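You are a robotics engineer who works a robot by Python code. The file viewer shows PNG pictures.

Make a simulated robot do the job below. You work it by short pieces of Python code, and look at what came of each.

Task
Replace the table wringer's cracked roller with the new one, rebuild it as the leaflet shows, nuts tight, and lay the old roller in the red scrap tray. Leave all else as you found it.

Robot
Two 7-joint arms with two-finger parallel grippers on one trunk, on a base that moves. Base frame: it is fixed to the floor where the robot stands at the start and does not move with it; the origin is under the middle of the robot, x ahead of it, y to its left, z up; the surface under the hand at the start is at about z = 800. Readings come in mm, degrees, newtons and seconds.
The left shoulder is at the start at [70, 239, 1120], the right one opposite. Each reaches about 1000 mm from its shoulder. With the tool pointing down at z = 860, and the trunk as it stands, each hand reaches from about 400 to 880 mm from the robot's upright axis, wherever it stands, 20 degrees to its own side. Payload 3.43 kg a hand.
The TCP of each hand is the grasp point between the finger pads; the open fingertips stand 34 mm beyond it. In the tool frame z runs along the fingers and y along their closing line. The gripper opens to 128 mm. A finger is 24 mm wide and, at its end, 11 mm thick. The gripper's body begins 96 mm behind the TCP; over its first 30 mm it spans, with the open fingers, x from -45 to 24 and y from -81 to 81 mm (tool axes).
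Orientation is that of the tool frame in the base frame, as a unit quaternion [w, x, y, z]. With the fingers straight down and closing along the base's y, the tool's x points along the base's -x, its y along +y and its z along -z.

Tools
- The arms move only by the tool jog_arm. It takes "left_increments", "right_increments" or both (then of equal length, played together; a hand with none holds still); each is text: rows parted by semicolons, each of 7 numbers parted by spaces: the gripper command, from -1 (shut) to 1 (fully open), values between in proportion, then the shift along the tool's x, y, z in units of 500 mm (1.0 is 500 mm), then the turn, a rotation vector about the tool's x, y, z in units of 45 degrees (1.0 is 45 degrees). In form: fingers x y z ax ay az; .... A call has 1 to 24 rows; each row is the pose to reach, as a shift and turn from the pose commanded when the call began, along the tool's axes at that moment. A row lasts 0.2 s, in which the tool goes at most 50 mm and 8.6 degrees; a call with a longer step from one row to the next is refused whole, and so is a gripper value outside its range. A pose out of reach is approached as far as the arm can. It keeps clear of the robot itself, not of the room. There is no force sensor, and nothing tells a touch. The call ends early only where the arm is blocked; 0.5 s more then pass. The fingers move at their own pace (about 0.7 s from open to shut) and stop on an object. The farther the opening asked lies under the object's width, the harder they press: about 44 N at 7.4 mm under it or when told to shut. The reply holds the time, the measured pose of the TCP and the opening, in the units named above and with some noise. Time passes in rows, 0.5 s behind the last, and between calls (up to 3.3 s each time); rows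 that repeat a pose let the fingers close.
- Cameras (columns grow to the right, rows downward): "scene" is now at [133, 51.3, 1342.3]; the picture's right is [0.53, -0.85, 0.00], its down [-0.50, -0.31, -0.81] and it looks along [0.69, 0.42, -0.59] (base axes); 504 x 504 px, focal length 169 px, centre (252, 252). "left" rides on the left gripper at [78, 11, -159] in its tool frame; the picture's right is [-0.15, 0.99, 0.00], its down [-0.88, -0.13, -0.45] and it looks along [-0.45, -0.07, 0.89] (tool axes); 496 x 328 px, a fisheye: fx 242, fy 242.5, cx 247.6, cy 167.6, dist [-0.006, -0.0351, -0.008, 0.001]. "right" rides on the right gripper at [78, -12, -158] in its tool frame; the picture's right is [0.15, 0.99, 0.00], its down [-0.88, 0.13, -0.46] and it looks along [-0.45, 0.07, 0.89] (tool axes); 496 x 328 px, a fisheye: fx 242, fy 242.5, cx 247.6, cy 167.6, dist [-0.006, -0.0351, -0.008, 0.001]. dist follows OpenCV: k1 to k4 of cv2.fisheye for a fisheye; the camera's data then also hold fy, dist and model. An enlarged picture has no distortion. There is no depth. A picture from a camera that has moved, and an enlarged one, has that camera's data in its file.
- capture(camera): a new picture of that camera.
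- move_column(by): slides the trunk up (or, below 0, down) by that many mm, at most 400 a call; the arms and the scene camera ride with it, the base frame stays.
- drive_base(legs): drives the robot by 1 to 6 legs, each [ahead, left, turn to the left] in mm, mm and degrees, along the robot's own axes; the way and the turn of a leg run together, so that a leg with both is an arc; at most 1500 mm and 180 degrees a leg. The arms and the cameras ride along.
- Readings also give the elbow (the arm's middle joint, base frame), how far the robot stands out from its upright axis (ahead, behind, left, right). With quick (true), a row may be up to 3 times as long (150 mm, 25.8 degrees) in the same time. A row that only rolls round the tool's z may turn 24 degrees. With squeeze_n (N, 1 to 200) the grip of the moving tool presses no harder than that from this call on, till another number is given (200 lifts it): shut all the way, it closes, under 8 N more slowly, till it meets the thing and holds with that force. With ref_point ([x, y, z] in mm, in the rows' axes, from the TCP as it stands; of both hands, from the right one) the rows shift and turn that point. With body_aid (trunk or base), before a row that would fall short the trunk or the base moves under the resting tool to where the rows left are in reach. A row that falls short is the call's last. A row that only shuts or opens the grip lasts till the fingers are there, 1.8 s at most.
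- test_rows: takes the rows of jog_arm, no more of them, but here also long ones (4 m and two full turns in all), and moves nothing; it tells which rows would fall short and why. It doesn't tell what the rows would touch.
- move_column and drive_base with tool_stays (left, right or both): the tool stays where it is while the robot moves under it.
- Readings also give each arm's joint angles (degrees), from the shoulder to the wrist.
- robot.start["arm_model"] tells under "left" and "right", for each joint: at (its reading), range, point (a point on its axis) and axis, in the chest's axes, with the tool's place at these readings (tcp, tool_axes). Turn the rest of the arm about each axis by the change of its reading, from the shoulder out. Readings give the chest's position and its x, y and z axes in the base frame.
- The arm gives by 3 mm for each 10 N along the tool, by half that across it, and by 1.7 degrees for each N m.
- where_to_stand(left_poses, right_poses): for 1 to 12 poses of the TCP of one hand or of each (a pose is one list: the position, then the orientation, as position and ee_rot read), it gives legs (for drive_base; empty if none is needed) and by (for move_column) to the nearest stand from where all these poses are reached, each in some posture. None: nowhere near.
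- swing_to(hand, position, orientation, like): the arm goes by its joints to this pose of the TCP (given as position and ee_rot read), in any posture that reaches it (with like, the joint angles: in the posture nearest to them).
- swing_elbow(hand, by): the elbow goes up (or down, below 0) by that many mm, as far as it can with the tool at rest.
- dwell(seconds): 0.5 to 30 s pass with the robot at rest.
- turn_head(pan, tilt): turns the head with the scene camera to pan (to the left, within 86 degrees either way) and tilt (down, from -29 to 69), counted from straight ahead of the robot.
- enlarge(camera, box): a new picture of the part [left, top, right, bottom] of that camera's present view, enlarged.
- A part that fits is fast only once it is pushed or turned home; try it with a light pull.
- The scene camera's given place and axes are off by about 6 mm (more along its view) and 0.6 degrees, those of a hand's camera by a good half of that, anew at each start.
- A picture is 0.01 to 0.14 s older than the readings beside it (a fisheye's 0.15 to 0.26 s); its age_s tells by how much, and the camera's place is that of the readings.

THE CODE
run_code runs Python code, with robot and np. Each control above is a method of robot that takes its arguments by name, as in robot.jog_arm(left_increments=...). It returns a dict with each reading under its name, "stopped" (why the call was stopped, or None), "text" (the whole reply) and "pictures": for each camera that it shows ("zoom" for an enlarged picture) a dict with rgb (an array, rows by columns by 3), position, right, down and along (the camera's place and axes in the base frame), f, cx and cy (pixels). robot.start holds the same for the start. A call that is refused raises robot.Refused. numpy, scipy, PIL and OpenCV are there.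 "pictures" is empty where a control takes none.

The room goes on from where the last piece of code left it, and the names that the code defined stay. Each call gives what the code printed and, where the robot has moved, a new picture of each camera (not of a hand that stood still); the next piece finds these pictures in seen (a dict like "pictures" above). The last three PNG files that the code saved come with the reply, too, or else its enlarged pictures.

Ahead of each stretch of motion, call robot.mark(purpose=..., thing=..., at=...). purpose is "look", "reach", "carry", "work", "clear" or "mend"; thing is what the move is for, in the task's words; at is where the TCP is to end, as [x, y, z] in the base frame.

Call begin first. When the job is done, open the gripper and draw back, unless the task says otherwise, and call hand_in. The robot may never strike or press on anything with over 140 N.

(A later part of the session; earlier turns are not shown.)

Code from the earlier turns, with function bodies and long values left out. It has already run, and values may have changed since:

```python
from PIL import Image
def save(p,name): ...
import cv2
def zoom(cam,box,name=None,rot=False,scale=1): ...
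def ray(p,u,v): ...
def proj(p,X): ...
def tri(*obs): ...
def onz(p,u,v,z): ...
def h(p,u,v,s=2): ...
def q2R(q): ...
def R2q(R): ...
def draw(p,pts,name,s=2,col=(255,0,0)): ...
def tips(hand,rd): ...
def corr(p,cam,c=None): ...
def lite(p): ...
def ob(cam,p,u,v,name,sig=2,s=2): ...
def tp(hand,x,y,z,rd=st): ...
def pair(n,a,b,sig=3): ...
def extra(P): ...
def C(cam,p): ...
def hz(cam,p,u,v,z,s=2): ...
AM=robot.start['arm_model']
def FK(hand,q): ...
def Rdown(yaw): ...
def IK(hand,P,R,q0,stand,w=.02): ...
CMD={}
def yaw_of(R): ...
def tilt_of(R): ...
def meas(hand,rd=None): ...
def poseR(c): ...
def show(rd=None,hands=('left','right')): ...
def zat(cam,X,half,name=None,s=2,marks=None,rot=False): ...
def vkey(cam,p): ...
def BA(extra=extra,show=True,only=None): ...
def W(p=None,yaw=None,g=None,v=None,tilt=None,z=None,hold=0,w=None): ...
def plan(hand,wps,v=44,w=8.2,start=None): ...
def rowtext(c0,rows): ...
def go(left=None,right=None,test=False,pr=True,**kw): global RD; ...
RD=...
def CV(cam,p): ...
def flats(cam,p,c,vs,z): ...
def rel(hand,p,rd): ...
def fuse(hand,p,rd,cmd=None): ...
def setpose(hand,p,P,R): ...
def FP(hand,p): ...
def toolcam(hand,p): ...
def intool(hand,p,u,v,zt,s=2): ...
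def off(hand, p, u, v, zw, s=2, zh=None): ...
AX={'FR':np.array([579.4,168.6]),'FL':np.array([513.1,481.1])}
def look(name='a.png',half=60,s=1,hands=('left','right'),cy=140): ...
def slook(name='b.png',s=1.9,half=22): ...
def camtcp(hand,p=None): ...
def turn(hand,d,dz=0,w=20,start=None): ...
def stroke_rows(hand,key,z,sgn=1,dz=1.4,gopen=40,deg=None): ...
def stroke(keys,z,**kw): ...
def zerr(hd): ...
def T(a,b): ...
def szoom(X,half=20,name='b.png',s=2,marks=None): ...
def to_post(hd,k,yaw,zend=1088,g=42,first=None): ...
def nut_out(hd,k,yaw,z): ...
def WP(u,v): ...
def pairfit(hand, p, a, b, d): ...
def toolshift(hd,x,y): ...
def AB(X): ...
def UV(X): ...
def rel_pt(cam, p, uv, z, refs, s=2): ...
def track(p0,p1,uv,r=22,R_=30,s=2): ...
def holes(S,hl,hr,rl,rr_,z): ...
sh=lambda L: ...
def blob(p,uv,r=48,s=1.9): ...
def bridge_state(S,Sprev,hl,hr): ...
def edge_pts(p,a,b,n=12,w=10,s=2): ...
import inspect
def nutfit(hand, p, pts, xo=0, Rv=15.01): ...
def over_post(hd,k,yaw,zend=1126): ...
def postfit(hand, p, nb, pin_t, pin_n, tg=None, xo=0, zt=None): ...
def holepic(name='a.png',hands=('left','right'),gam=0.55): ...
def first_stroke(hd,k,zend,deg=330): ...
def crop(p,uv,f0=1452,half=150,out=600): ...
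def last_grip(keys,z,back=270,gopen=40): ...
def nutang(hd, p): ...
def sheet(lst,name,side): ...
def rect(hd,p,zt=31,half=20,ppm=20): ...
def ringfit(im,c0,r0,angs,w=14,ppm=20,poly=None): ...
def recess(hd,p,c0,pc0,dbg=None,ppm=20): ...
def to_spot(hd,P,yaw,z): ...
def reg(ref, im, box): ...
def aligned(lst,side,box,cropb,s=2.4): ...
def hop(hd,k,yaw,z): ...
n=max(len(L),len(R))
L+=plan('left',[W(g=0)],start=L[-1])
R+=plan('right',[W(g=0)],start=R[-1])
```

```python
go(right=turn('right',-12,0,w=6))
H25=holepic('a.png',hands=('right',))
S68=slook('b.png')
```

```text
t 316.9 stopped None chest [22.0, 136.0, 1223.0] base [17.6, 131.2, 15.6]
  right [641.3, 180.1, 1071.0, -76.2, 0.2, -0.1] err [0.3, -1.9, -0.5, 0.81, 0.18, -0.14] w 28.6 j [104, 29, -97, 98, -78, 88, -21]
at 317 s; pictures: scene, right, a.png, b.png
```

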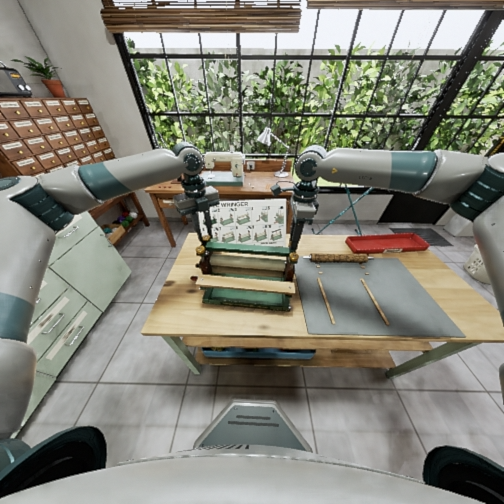

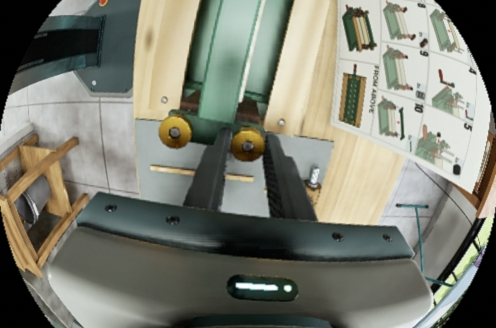

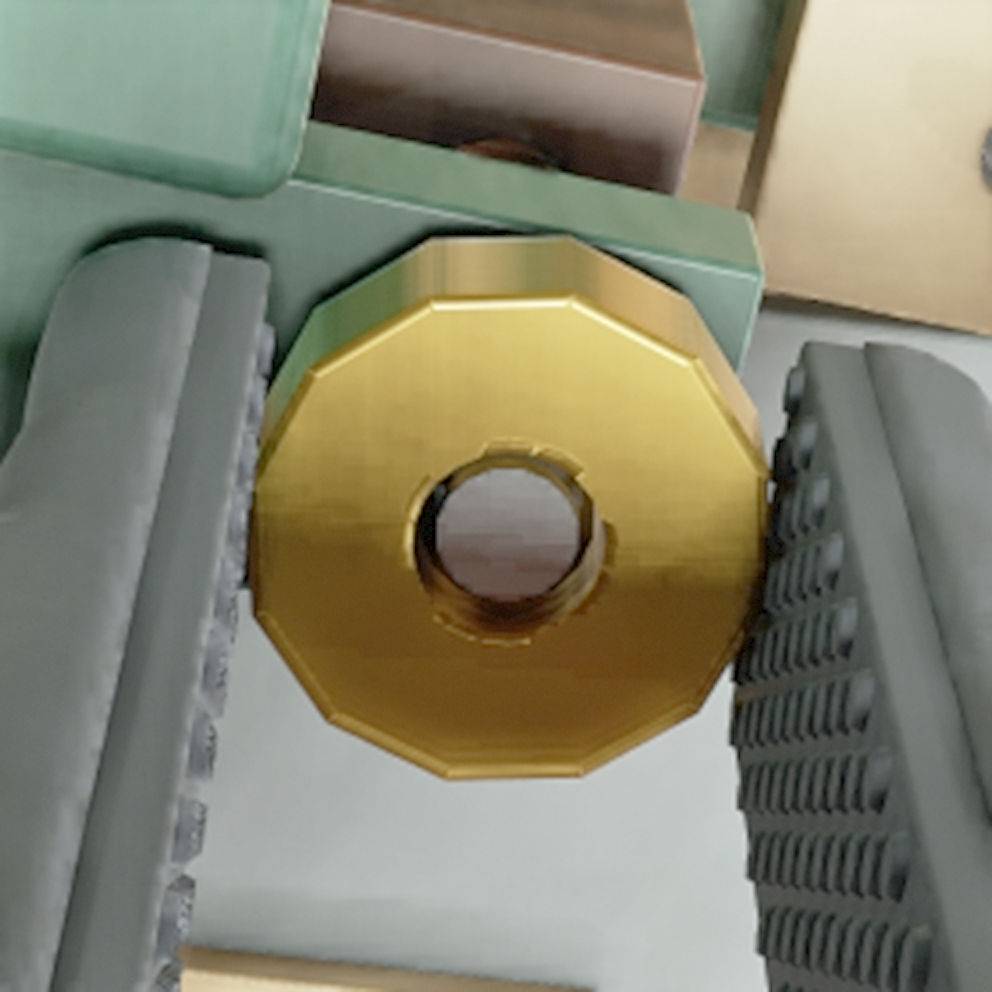

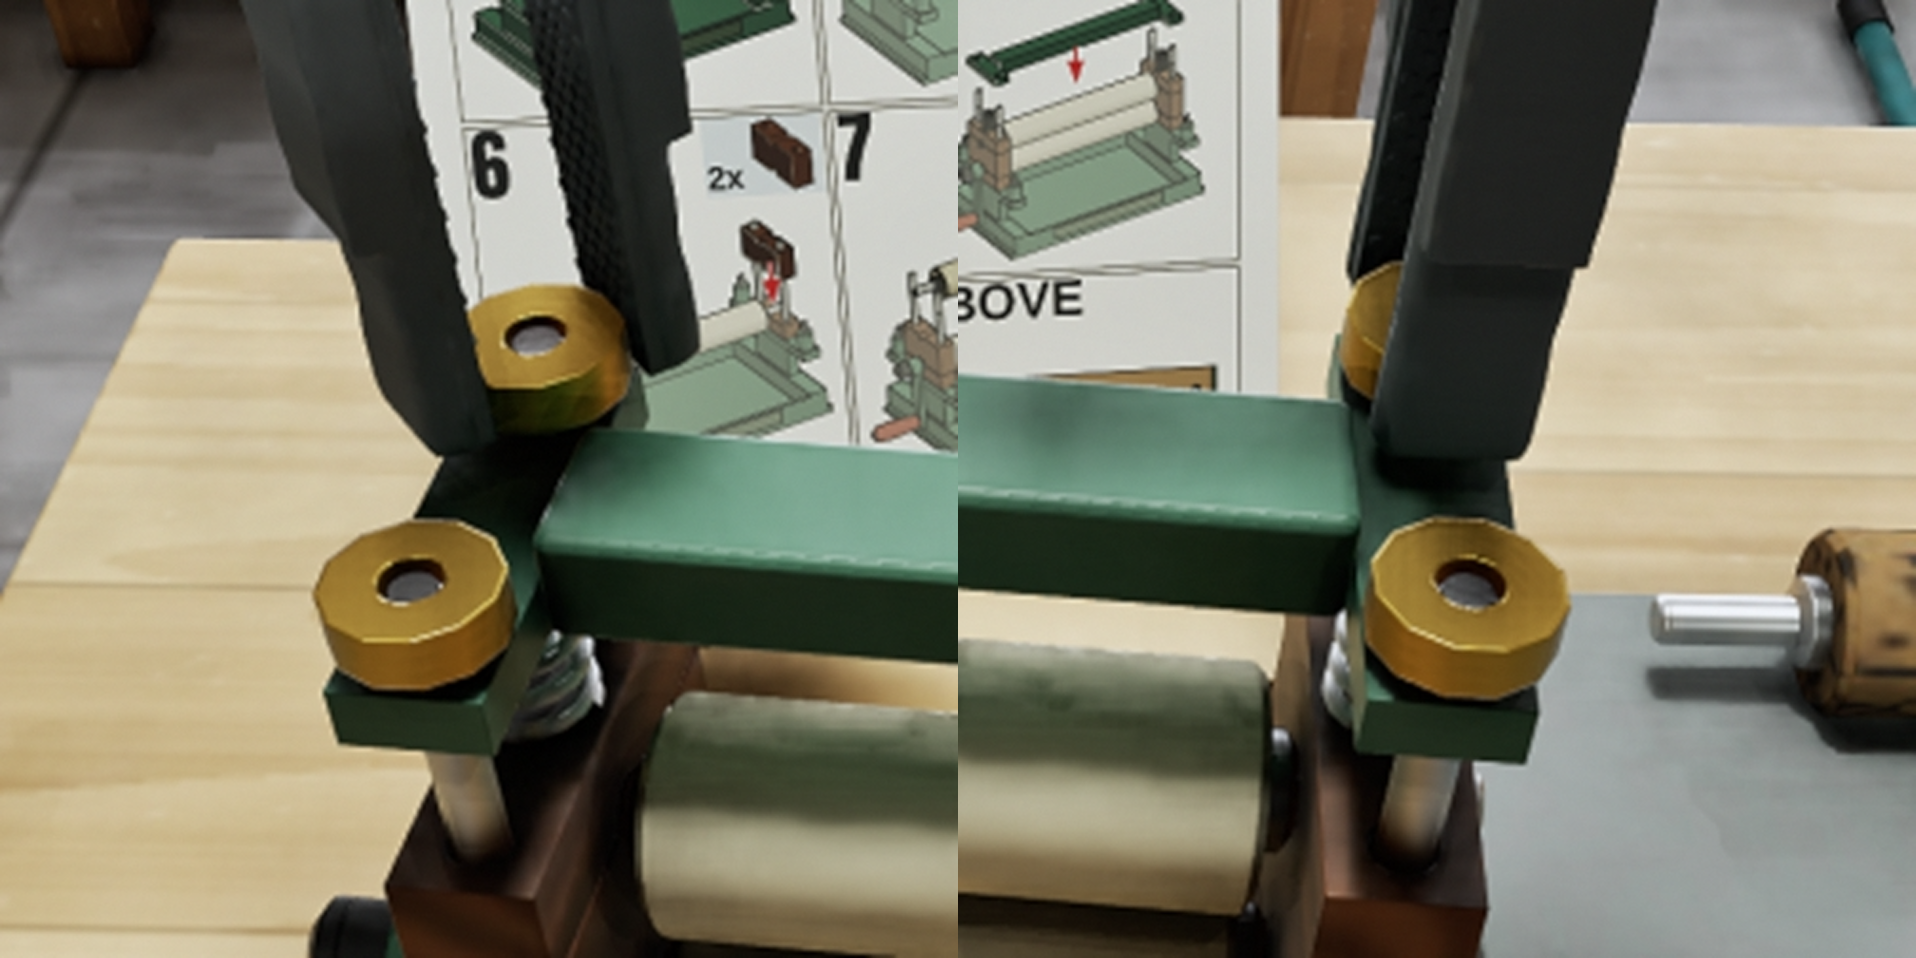

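```python
print(RD['text'])
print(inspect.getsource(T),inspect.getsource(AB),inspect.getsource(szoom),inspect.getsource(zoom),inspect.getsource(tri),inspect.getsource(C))
TR1=zoom('scene',[335,192,440,297]);Image.fromarray(cv2.resize(TR1['rgb'],None,fx=3,fy=3,interpolation=cv2.INTER_CUBIC)).save('a.png')
FLR=zoom('scene',[170,180,504,500]);Image.fromarray(cv2.resize(FLR['rgb'],None,fx=3,fy=3,interpolation=cv2.INTER_CUBIC)).save('b.png')
Image.fromarray(cv2.resize(robot.start['pictures']['scene']['rgb'],None,fx=3,fy=3,interpolation=cv2.INTER_CUBIC)).save('c.png')
```

```text
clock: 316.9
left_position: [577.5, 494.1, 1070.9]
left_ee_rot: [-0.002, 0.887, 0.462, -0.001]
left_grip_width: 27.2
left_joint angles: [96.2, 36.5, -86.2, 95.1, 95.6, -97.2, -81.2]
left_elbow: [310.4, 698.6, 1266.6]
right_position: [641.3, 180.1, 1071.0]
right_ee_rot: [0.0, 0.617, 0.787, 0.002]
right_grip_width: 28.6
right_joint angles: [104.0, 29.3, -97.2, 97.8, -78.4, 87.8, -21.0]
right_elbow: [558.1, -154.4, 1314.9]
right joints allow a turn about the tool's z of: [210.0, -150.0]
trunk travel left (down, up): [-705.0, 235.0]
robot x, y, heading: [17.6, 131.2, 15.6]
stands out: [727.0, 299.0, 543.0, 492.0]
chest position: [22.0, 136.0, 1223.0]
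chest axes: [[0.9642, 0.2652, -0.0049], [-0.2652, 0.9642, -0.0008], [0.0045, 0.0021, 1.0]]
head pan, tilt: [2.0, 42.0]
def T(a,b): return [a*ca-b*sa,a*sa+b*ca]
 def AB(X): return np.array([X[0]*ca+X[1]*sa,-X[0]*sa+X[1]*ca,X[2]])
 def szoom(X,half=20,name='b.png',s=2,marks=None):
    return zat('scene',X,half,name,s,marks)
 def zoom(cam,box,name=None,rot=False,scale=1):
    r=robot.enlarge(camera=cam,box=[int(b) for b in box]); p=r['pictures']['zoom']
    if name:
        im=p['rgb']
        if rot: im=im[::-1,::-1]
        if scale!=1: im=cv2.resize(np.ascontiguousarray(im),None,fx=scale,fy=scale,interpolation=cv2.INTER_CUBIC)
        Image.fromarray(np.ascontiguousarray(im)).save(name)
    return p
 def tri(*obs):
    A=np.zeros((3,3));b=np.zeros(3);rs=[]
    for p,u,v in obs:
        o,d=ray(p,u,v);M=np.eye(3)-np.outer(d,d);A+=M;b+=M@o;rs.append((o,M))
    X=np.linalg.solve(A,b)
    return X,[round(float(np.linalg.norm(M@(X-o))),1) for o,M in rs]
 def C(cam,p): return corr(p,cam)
at 317 s; pictures: a.png, b.png, c.png
```

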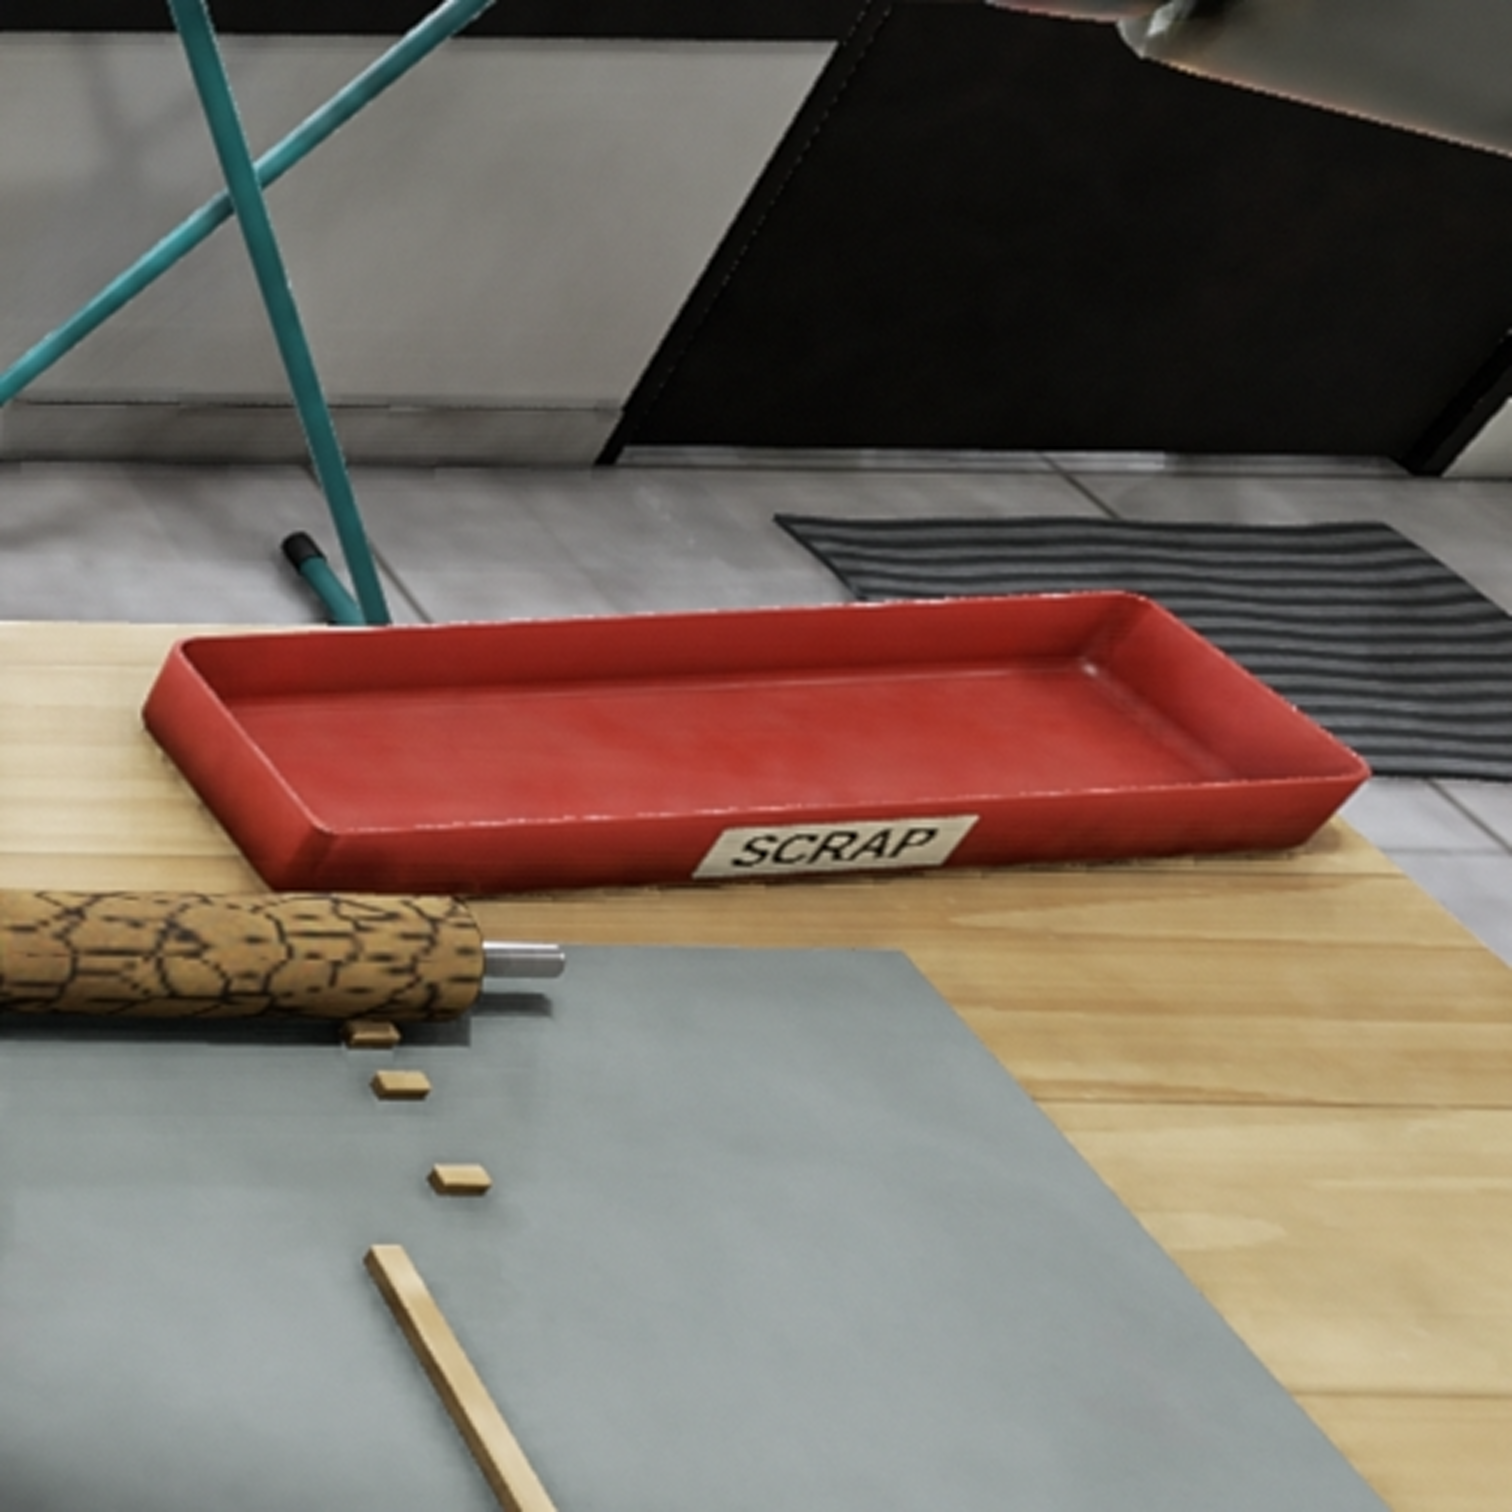

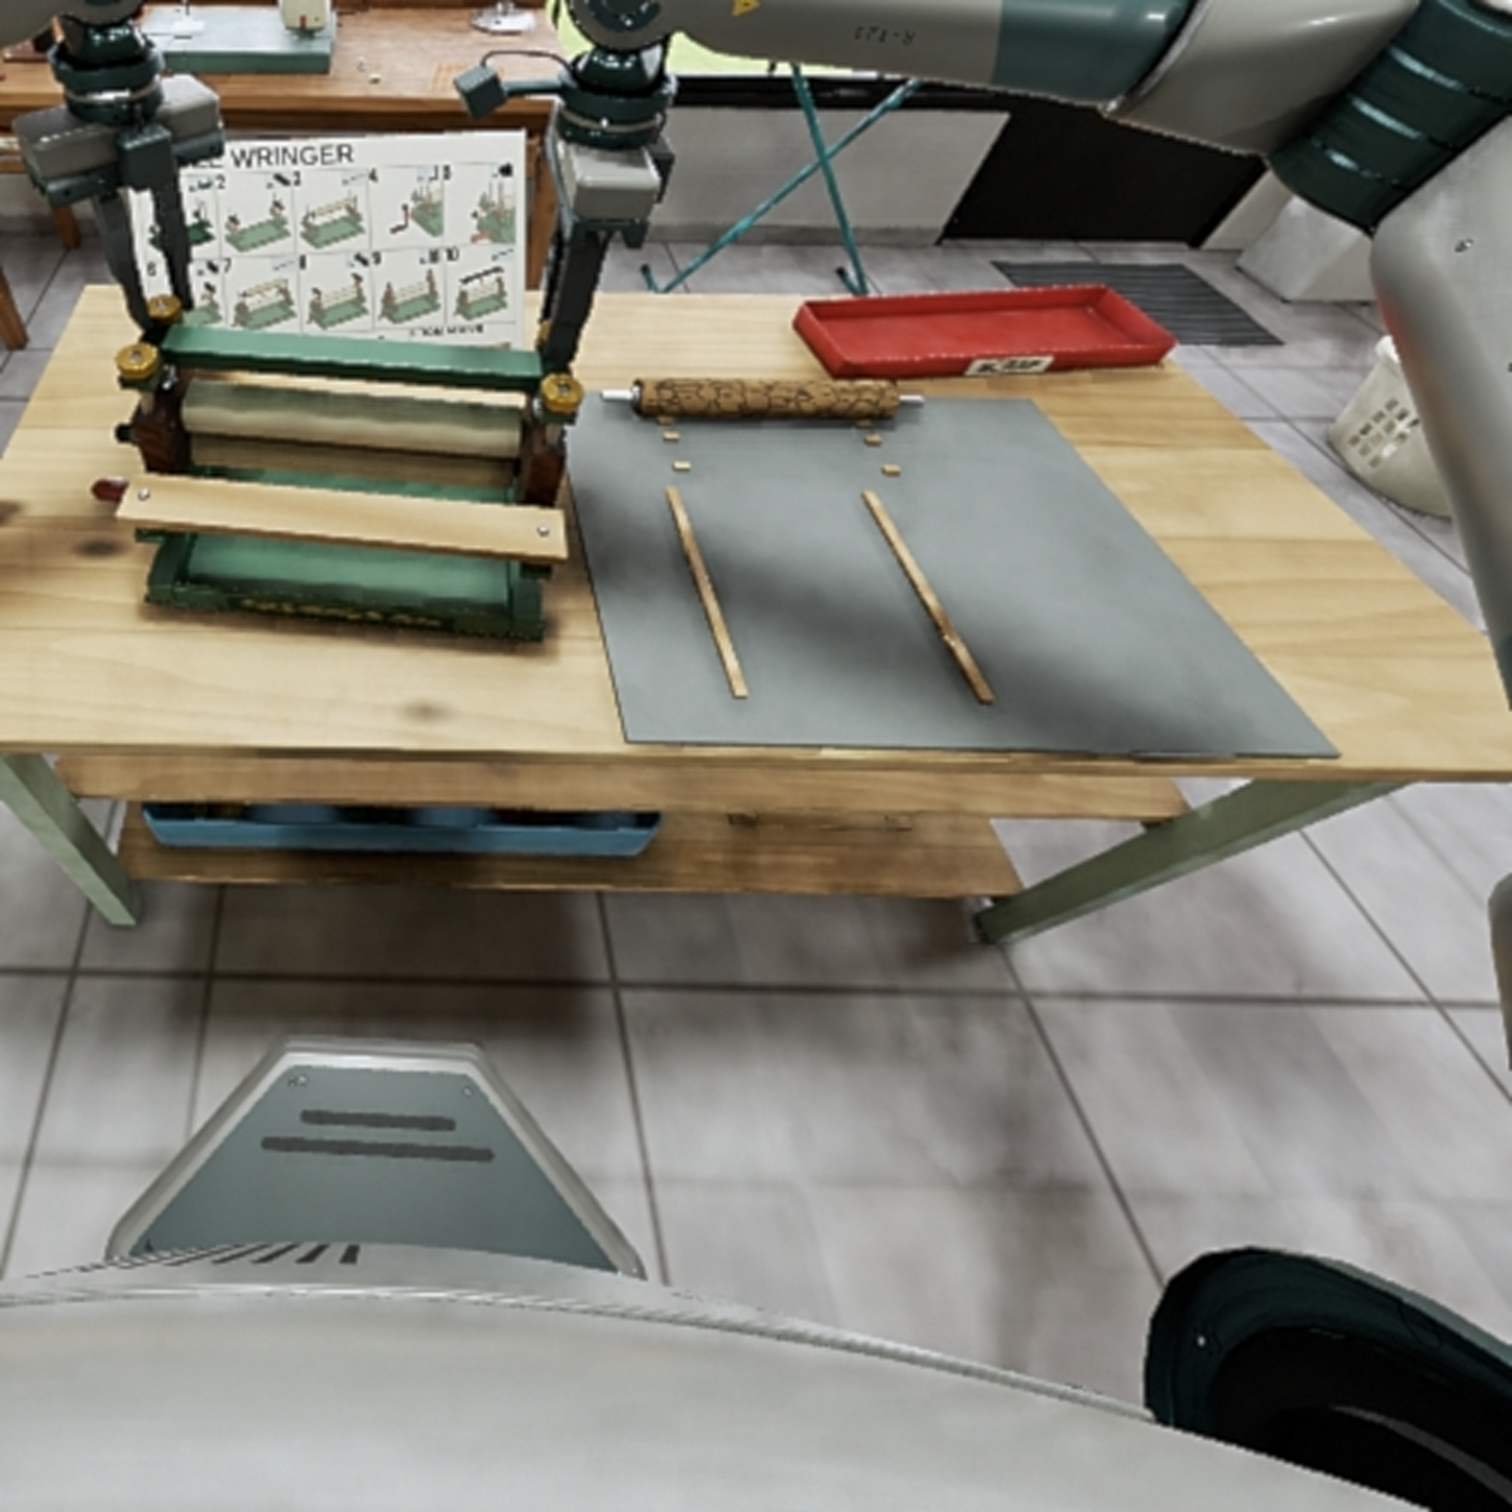

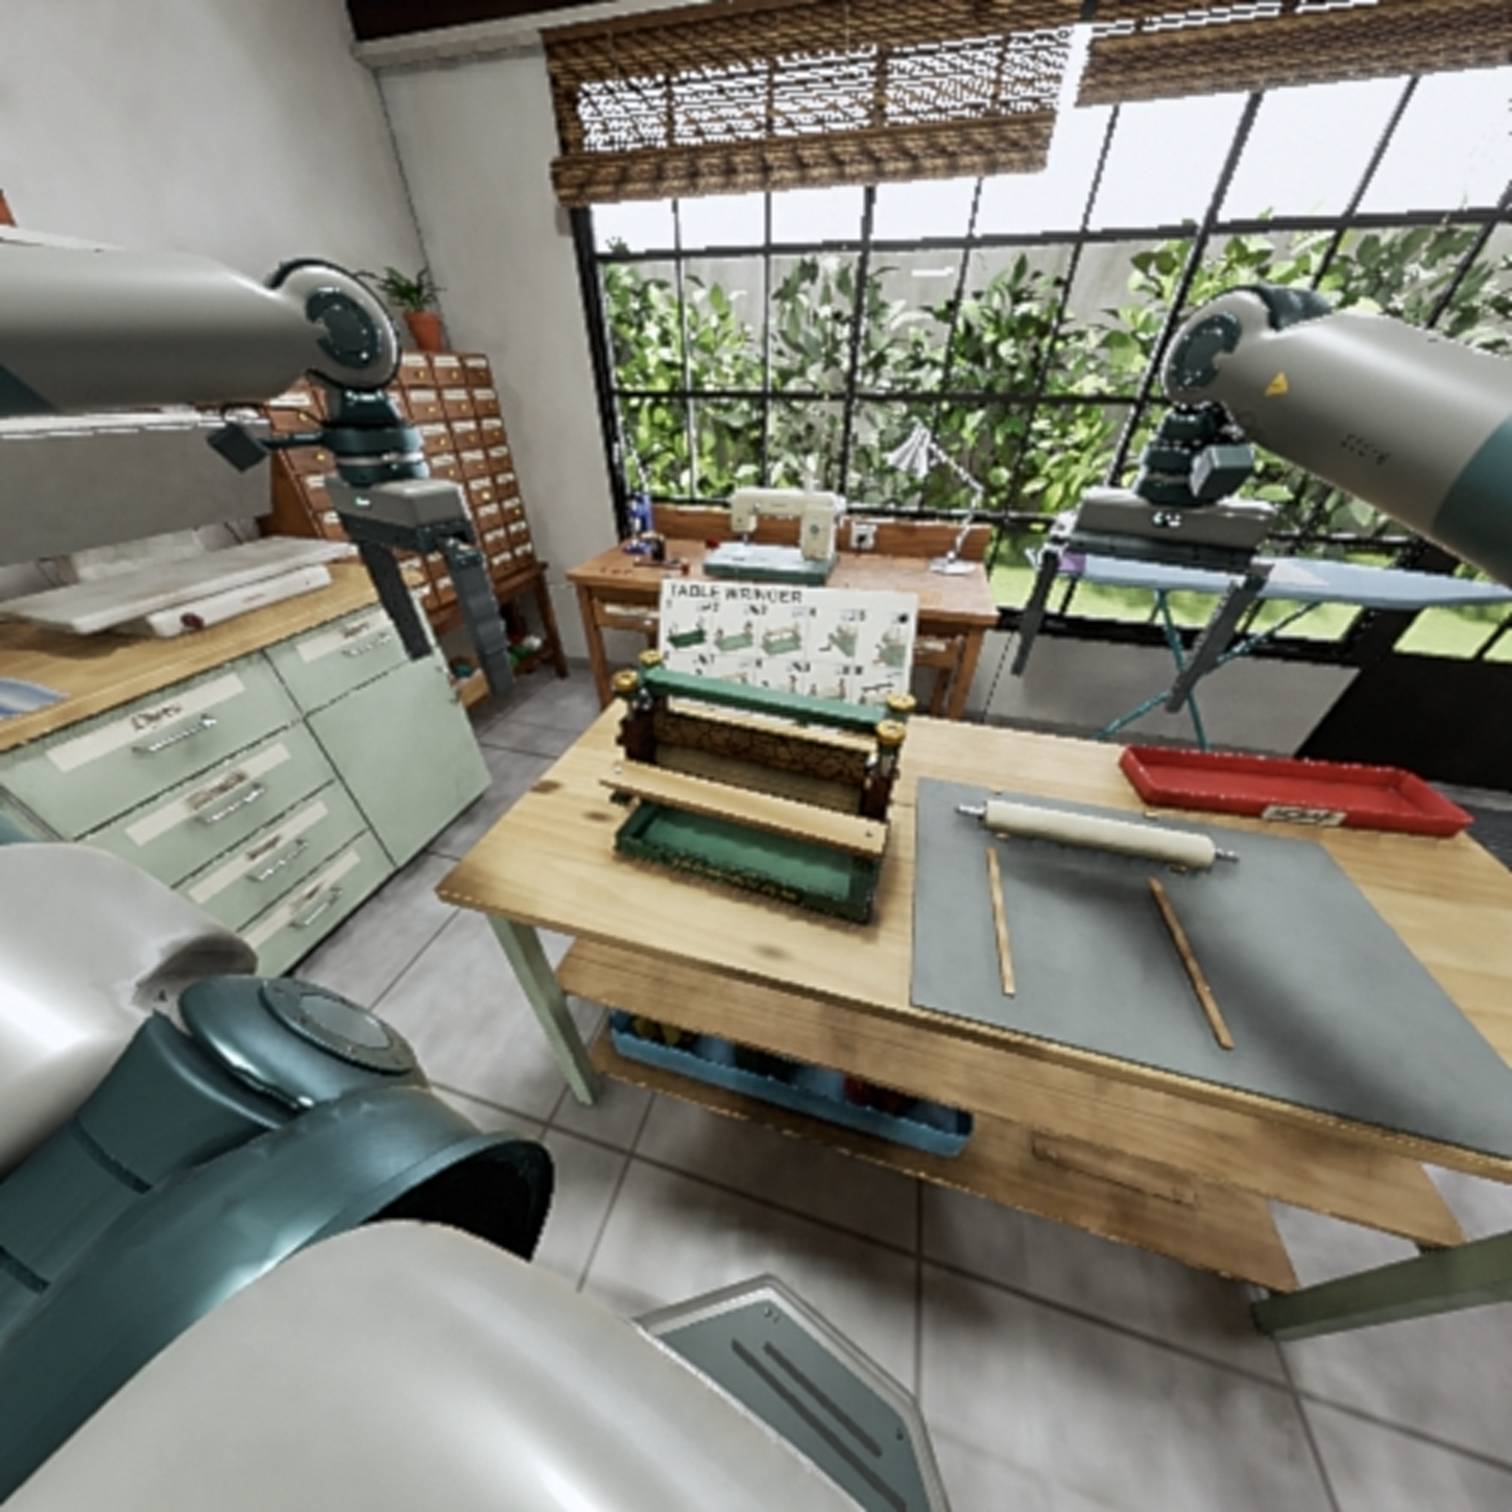

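```python
f=lambda p,u,v,z:np.round(hz('scene',p,u,v,z,3),1)
print('tray base BL',f(TR1,141,712,800),'FR',f(TR1,1300,846,800),'FL~',f(TR1,272,893,800))
for z in(825,830,835,840):
    Q=[f(TR1,*q,z) for q in((181,640),(325,833),(1371,772),(1135,592))]
    print(z,[q[:2].tolist() for q in Q],np.round(np.mean(Q,0),1),round(np.linalg.norm(Q[0]-Q[1])),round(np.linalg.norm(Q[1]-Q[2])),round(np.degrees(np.arctan2(*(Q[1]-Q[2]+Q[0]-Q[3])[1::-1])),1))
print('leg FR foot',AB(f(FLR,990,944,0)),AB(f(FLR,975,925,0)),'leg FL foot',AB(f(FLR,120,925,0)),AB(f(FLR,138,922,0)))
print('table edge',AB(f(FLR,300,748,800)),AB(f(FLR,1400,760,800)))
for z in(120,160,200,250): print('low shelf',z,AB(f(FLR,600,889,z)),AB(f(FLR,1015,895,z)),'base front',AB(f(FLR,380,1038,z)))
print('roller',[AB(f(TR1,*q,828.6)) for q in((565,961),(480,958))])
print('robot',AB([17.6,131.2,0]))
q=lambda p,y:[float(x) for x in np.r_[p,R2q(Rdown(y))]]
for zz in(850,):
    r=robot.where_to_stand(right_poses=[q([868.9,-53.5,851],-73.4),q([868.9,-53.5,930],-73.4),q([1100,-320,920],-66.5),q([1100,-320,848],-66.5)]);print(r['text'])
```

```text
tray base BL [1061.1 -107.8  800. ] FR [1111.4 -529.5  800. ] FL~ [ 960.2 -146.3  800. ]
825 [[1080.2, -115.7], [969.8, -156.0], [1132.0, -545.0], [1239.3, -500.8]] [1105.3 -329.4  825. ] 118 421 112.5
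830 [[1072.6, -113.2], [963.1, -153.2], [1123.9, -539.0], [1230.4, -495.2]] [1097.5 -325.2  830. ] 117 418 112.5
835 [[1065.0, -110.8], [956.4, -150.4], [1115.9, -533.0], [1221.4, -489.6]] [1089.7 -321.   835. ] 116 415 112.5
840 [[1057.3, -108.3], [949.6, -147.6], [1107.8, -527.0], [1212.5, -483.9]] [1081.8 -316.7  840. ] 115 411 112.5
leg FR foot [ 471.17 -820.33    0.  ] [ 495.09 -811.12   -0.  ] leg FL foot [487.18 512.3    0.  ] [491.2  485.49   0.  ]
table edge [444.86 183.72 800.  ] [ 441.61 -683.86  800.  ]
low shelf 120 [ 510.89 -208.56  120.  ] [ 507.15 -811.42  120.  ] base front [344.1  112.77 120.  ]
low shelf 160 [ 501.52 -198.31  160.  ] [ 497.85 -782.76  160.  ] base front [339.76 113.29 160.  ]
low shelf 200 [ 492.04 -188.03  200.  ] [ 488.55 -754.1   200.  ] base front [335.48 113.68 200.  ]
low shelf 250 [ 480.34 -175.17  250.  ] [ 476.99 -718.24  250.  ] base front [330.03 114.33 250.  ]
roller [array([ 809.06, -488.07,  828.6 ]), array([ 810.29, -458.92,  828.6 ])]
robot [ 55.82 120.03   0.  ]
legs: [[150.0, -450.0, 0.0], [0.0, 0.0, 30.0]]
by: 0.0
at 317 s; pictures: scene
```

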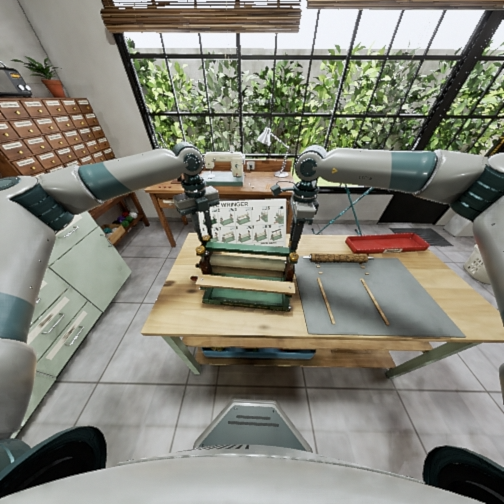

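```python
ST=zoom('right',[0,90,150,300]);Image.fromarray(cv2.resize(ST['rgb'],None,fx=3,fy=3,interpolation=cv2.INTER_CUBIC)).save('a.png');print(ST['rgb'].shape)
```

```text
(496, 496, 3)
at 317 s; pictures: a.png
```

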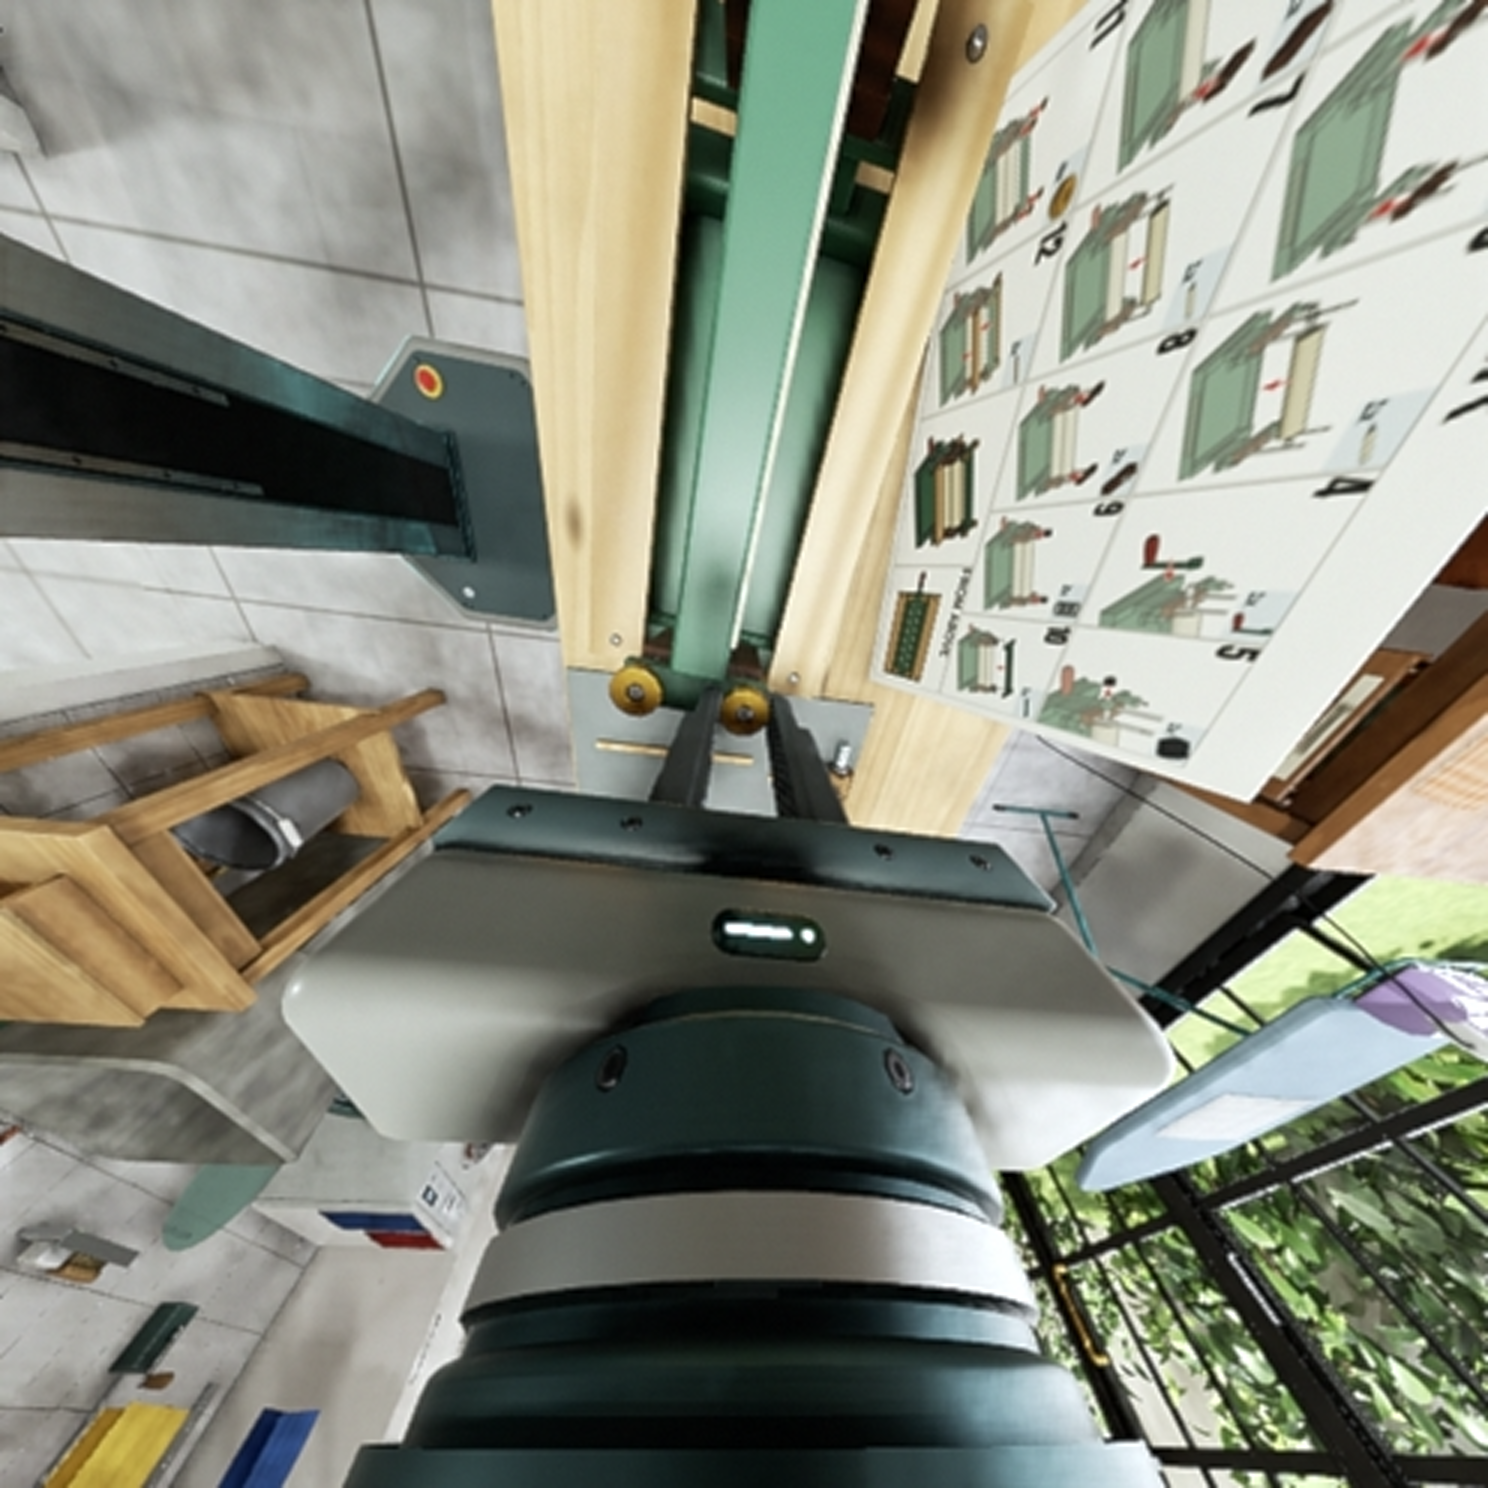

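```python
g=lambda u,v,z:np.round(AB(hz('right',ST,u,v,z,3)),0)
print('feet',g(440,697,0),g(468,795,0),g(305,683,0))
for z in(600,700,750,800,850): print(z,'top corners',g(100,824,z),g(256,1000,z))
print('base edge',g(465,620,200),g(555,630,200),g(410,337,200))
print(AM['right']['range'])
for i,pt in enumerate(FK('right',RD['right_joint angles'])[2]): print(i,np.round(pt))
```

```text
feet [-414. -460.    0.] [-427. -900.    0.] [-879. -447.    0.]
600 top corners [-744. -584.  600.] [ -773. -1297.   600.]
700 top corners [-523. -483.  700.] [ -548. -1083.   700.]
750 top corners [-413. -432.  750.] [-435. -977.  750.]
800 top corners [-303. -382.  800.] [-323. -870.  800.]
850 top corners [-193. -331.  850.] [-210. -763.  850.]
base edge [-103. -137.  200.] [ 143. -142.  200.] [-67. 429. 200.]
[[-66.0, 170.0], [-23.0, 147.0], [-147.0, 147.0], [2.0, 144.0], [-164.0, 164.0], [-115.0, 115.0], [-172.0, 172.0]]
0 [  66. -166.    0.]
1 [  66. -242.    0.]
2 [ 175. -305.   27.]
3 [ 445. -423.   91.]
4 [ 515. -336.   95.]
5 [ 603. -125.   88.]
6 [ 604. -124.   33.]
at 317 s; pictures: none, as the robot has not moved
```

```python
PO=np.array(T(813.7,-311.0));print(PO)
p0=CMD['left'][:2].copy();PL=np.array([343.,565.])
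L=plan('left',[W(g=46),W(z=1098,v=20),W([*(p0*.7+PL*.3),1122],yaw=-105),W([*PL,1135],yaw=-55,g=70)],w=14)
p1=CMD['right'][:2].copy()
R=plan('right',[W(g=46),W(z=1098,v=20),W([*(p1*.75+PO*.25),1100]),W([*(p1*.25+PO*.75),1010],yaw=-73.4,g=66),W([*PO,930]),W(z=892,v=24,hold=1)],w=8)
go(left=L,right=R,test=True)
robot.mark(purpose='clear',thing='back nuts',at=[641.0,182.0,1098.0])
go(left=L[:1],right=R[:1],pr=False)
robot.mark(purpose='reach',thing='cracked roller',at=[float(PO[0]),float(PO[1]),851.0])
go(left=L[1:],right=R[1:],quick=True)
V70=look('a.png',s=2,half=110,cy=130,hands=('right',))
S70=slook('b.png')
W70=zoom('scene',[188,215,308,335]);Image.fromarray(cv2.resize(W70['rgb'],None,fx=3,fy=3,interpolation=cv2.INTER_CUBIC)).save('c.png')
print(zerr('right'))
```

```text
[869.37 -54.96]
15 every row is in reach
t 321.7 stopped None chest [22.7, 134.7, 1224.3] base [17.6, 131.2, 15.6]
  left [346.1, 561.8, 1135.3, -55.2, -0.2, -0.0] err [3.1, -3.2, 0.3, -0.18, -0.15, -0.05] w 70.0 j [108, 65, -85, 130, 110, -102, -4]
  right [869.2, -55.9, 890.5, -73.4, -0.2, -0.0] err [-0.17, -0.94, -1.5, -0.02, -0.16, -0.02] w 65.9 j [86, 35, -100, 50, -85, 79, -77]
-1.7710327639321122
at 322 s; pictures: scene, right, left, a.png, b.png, c.png
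```

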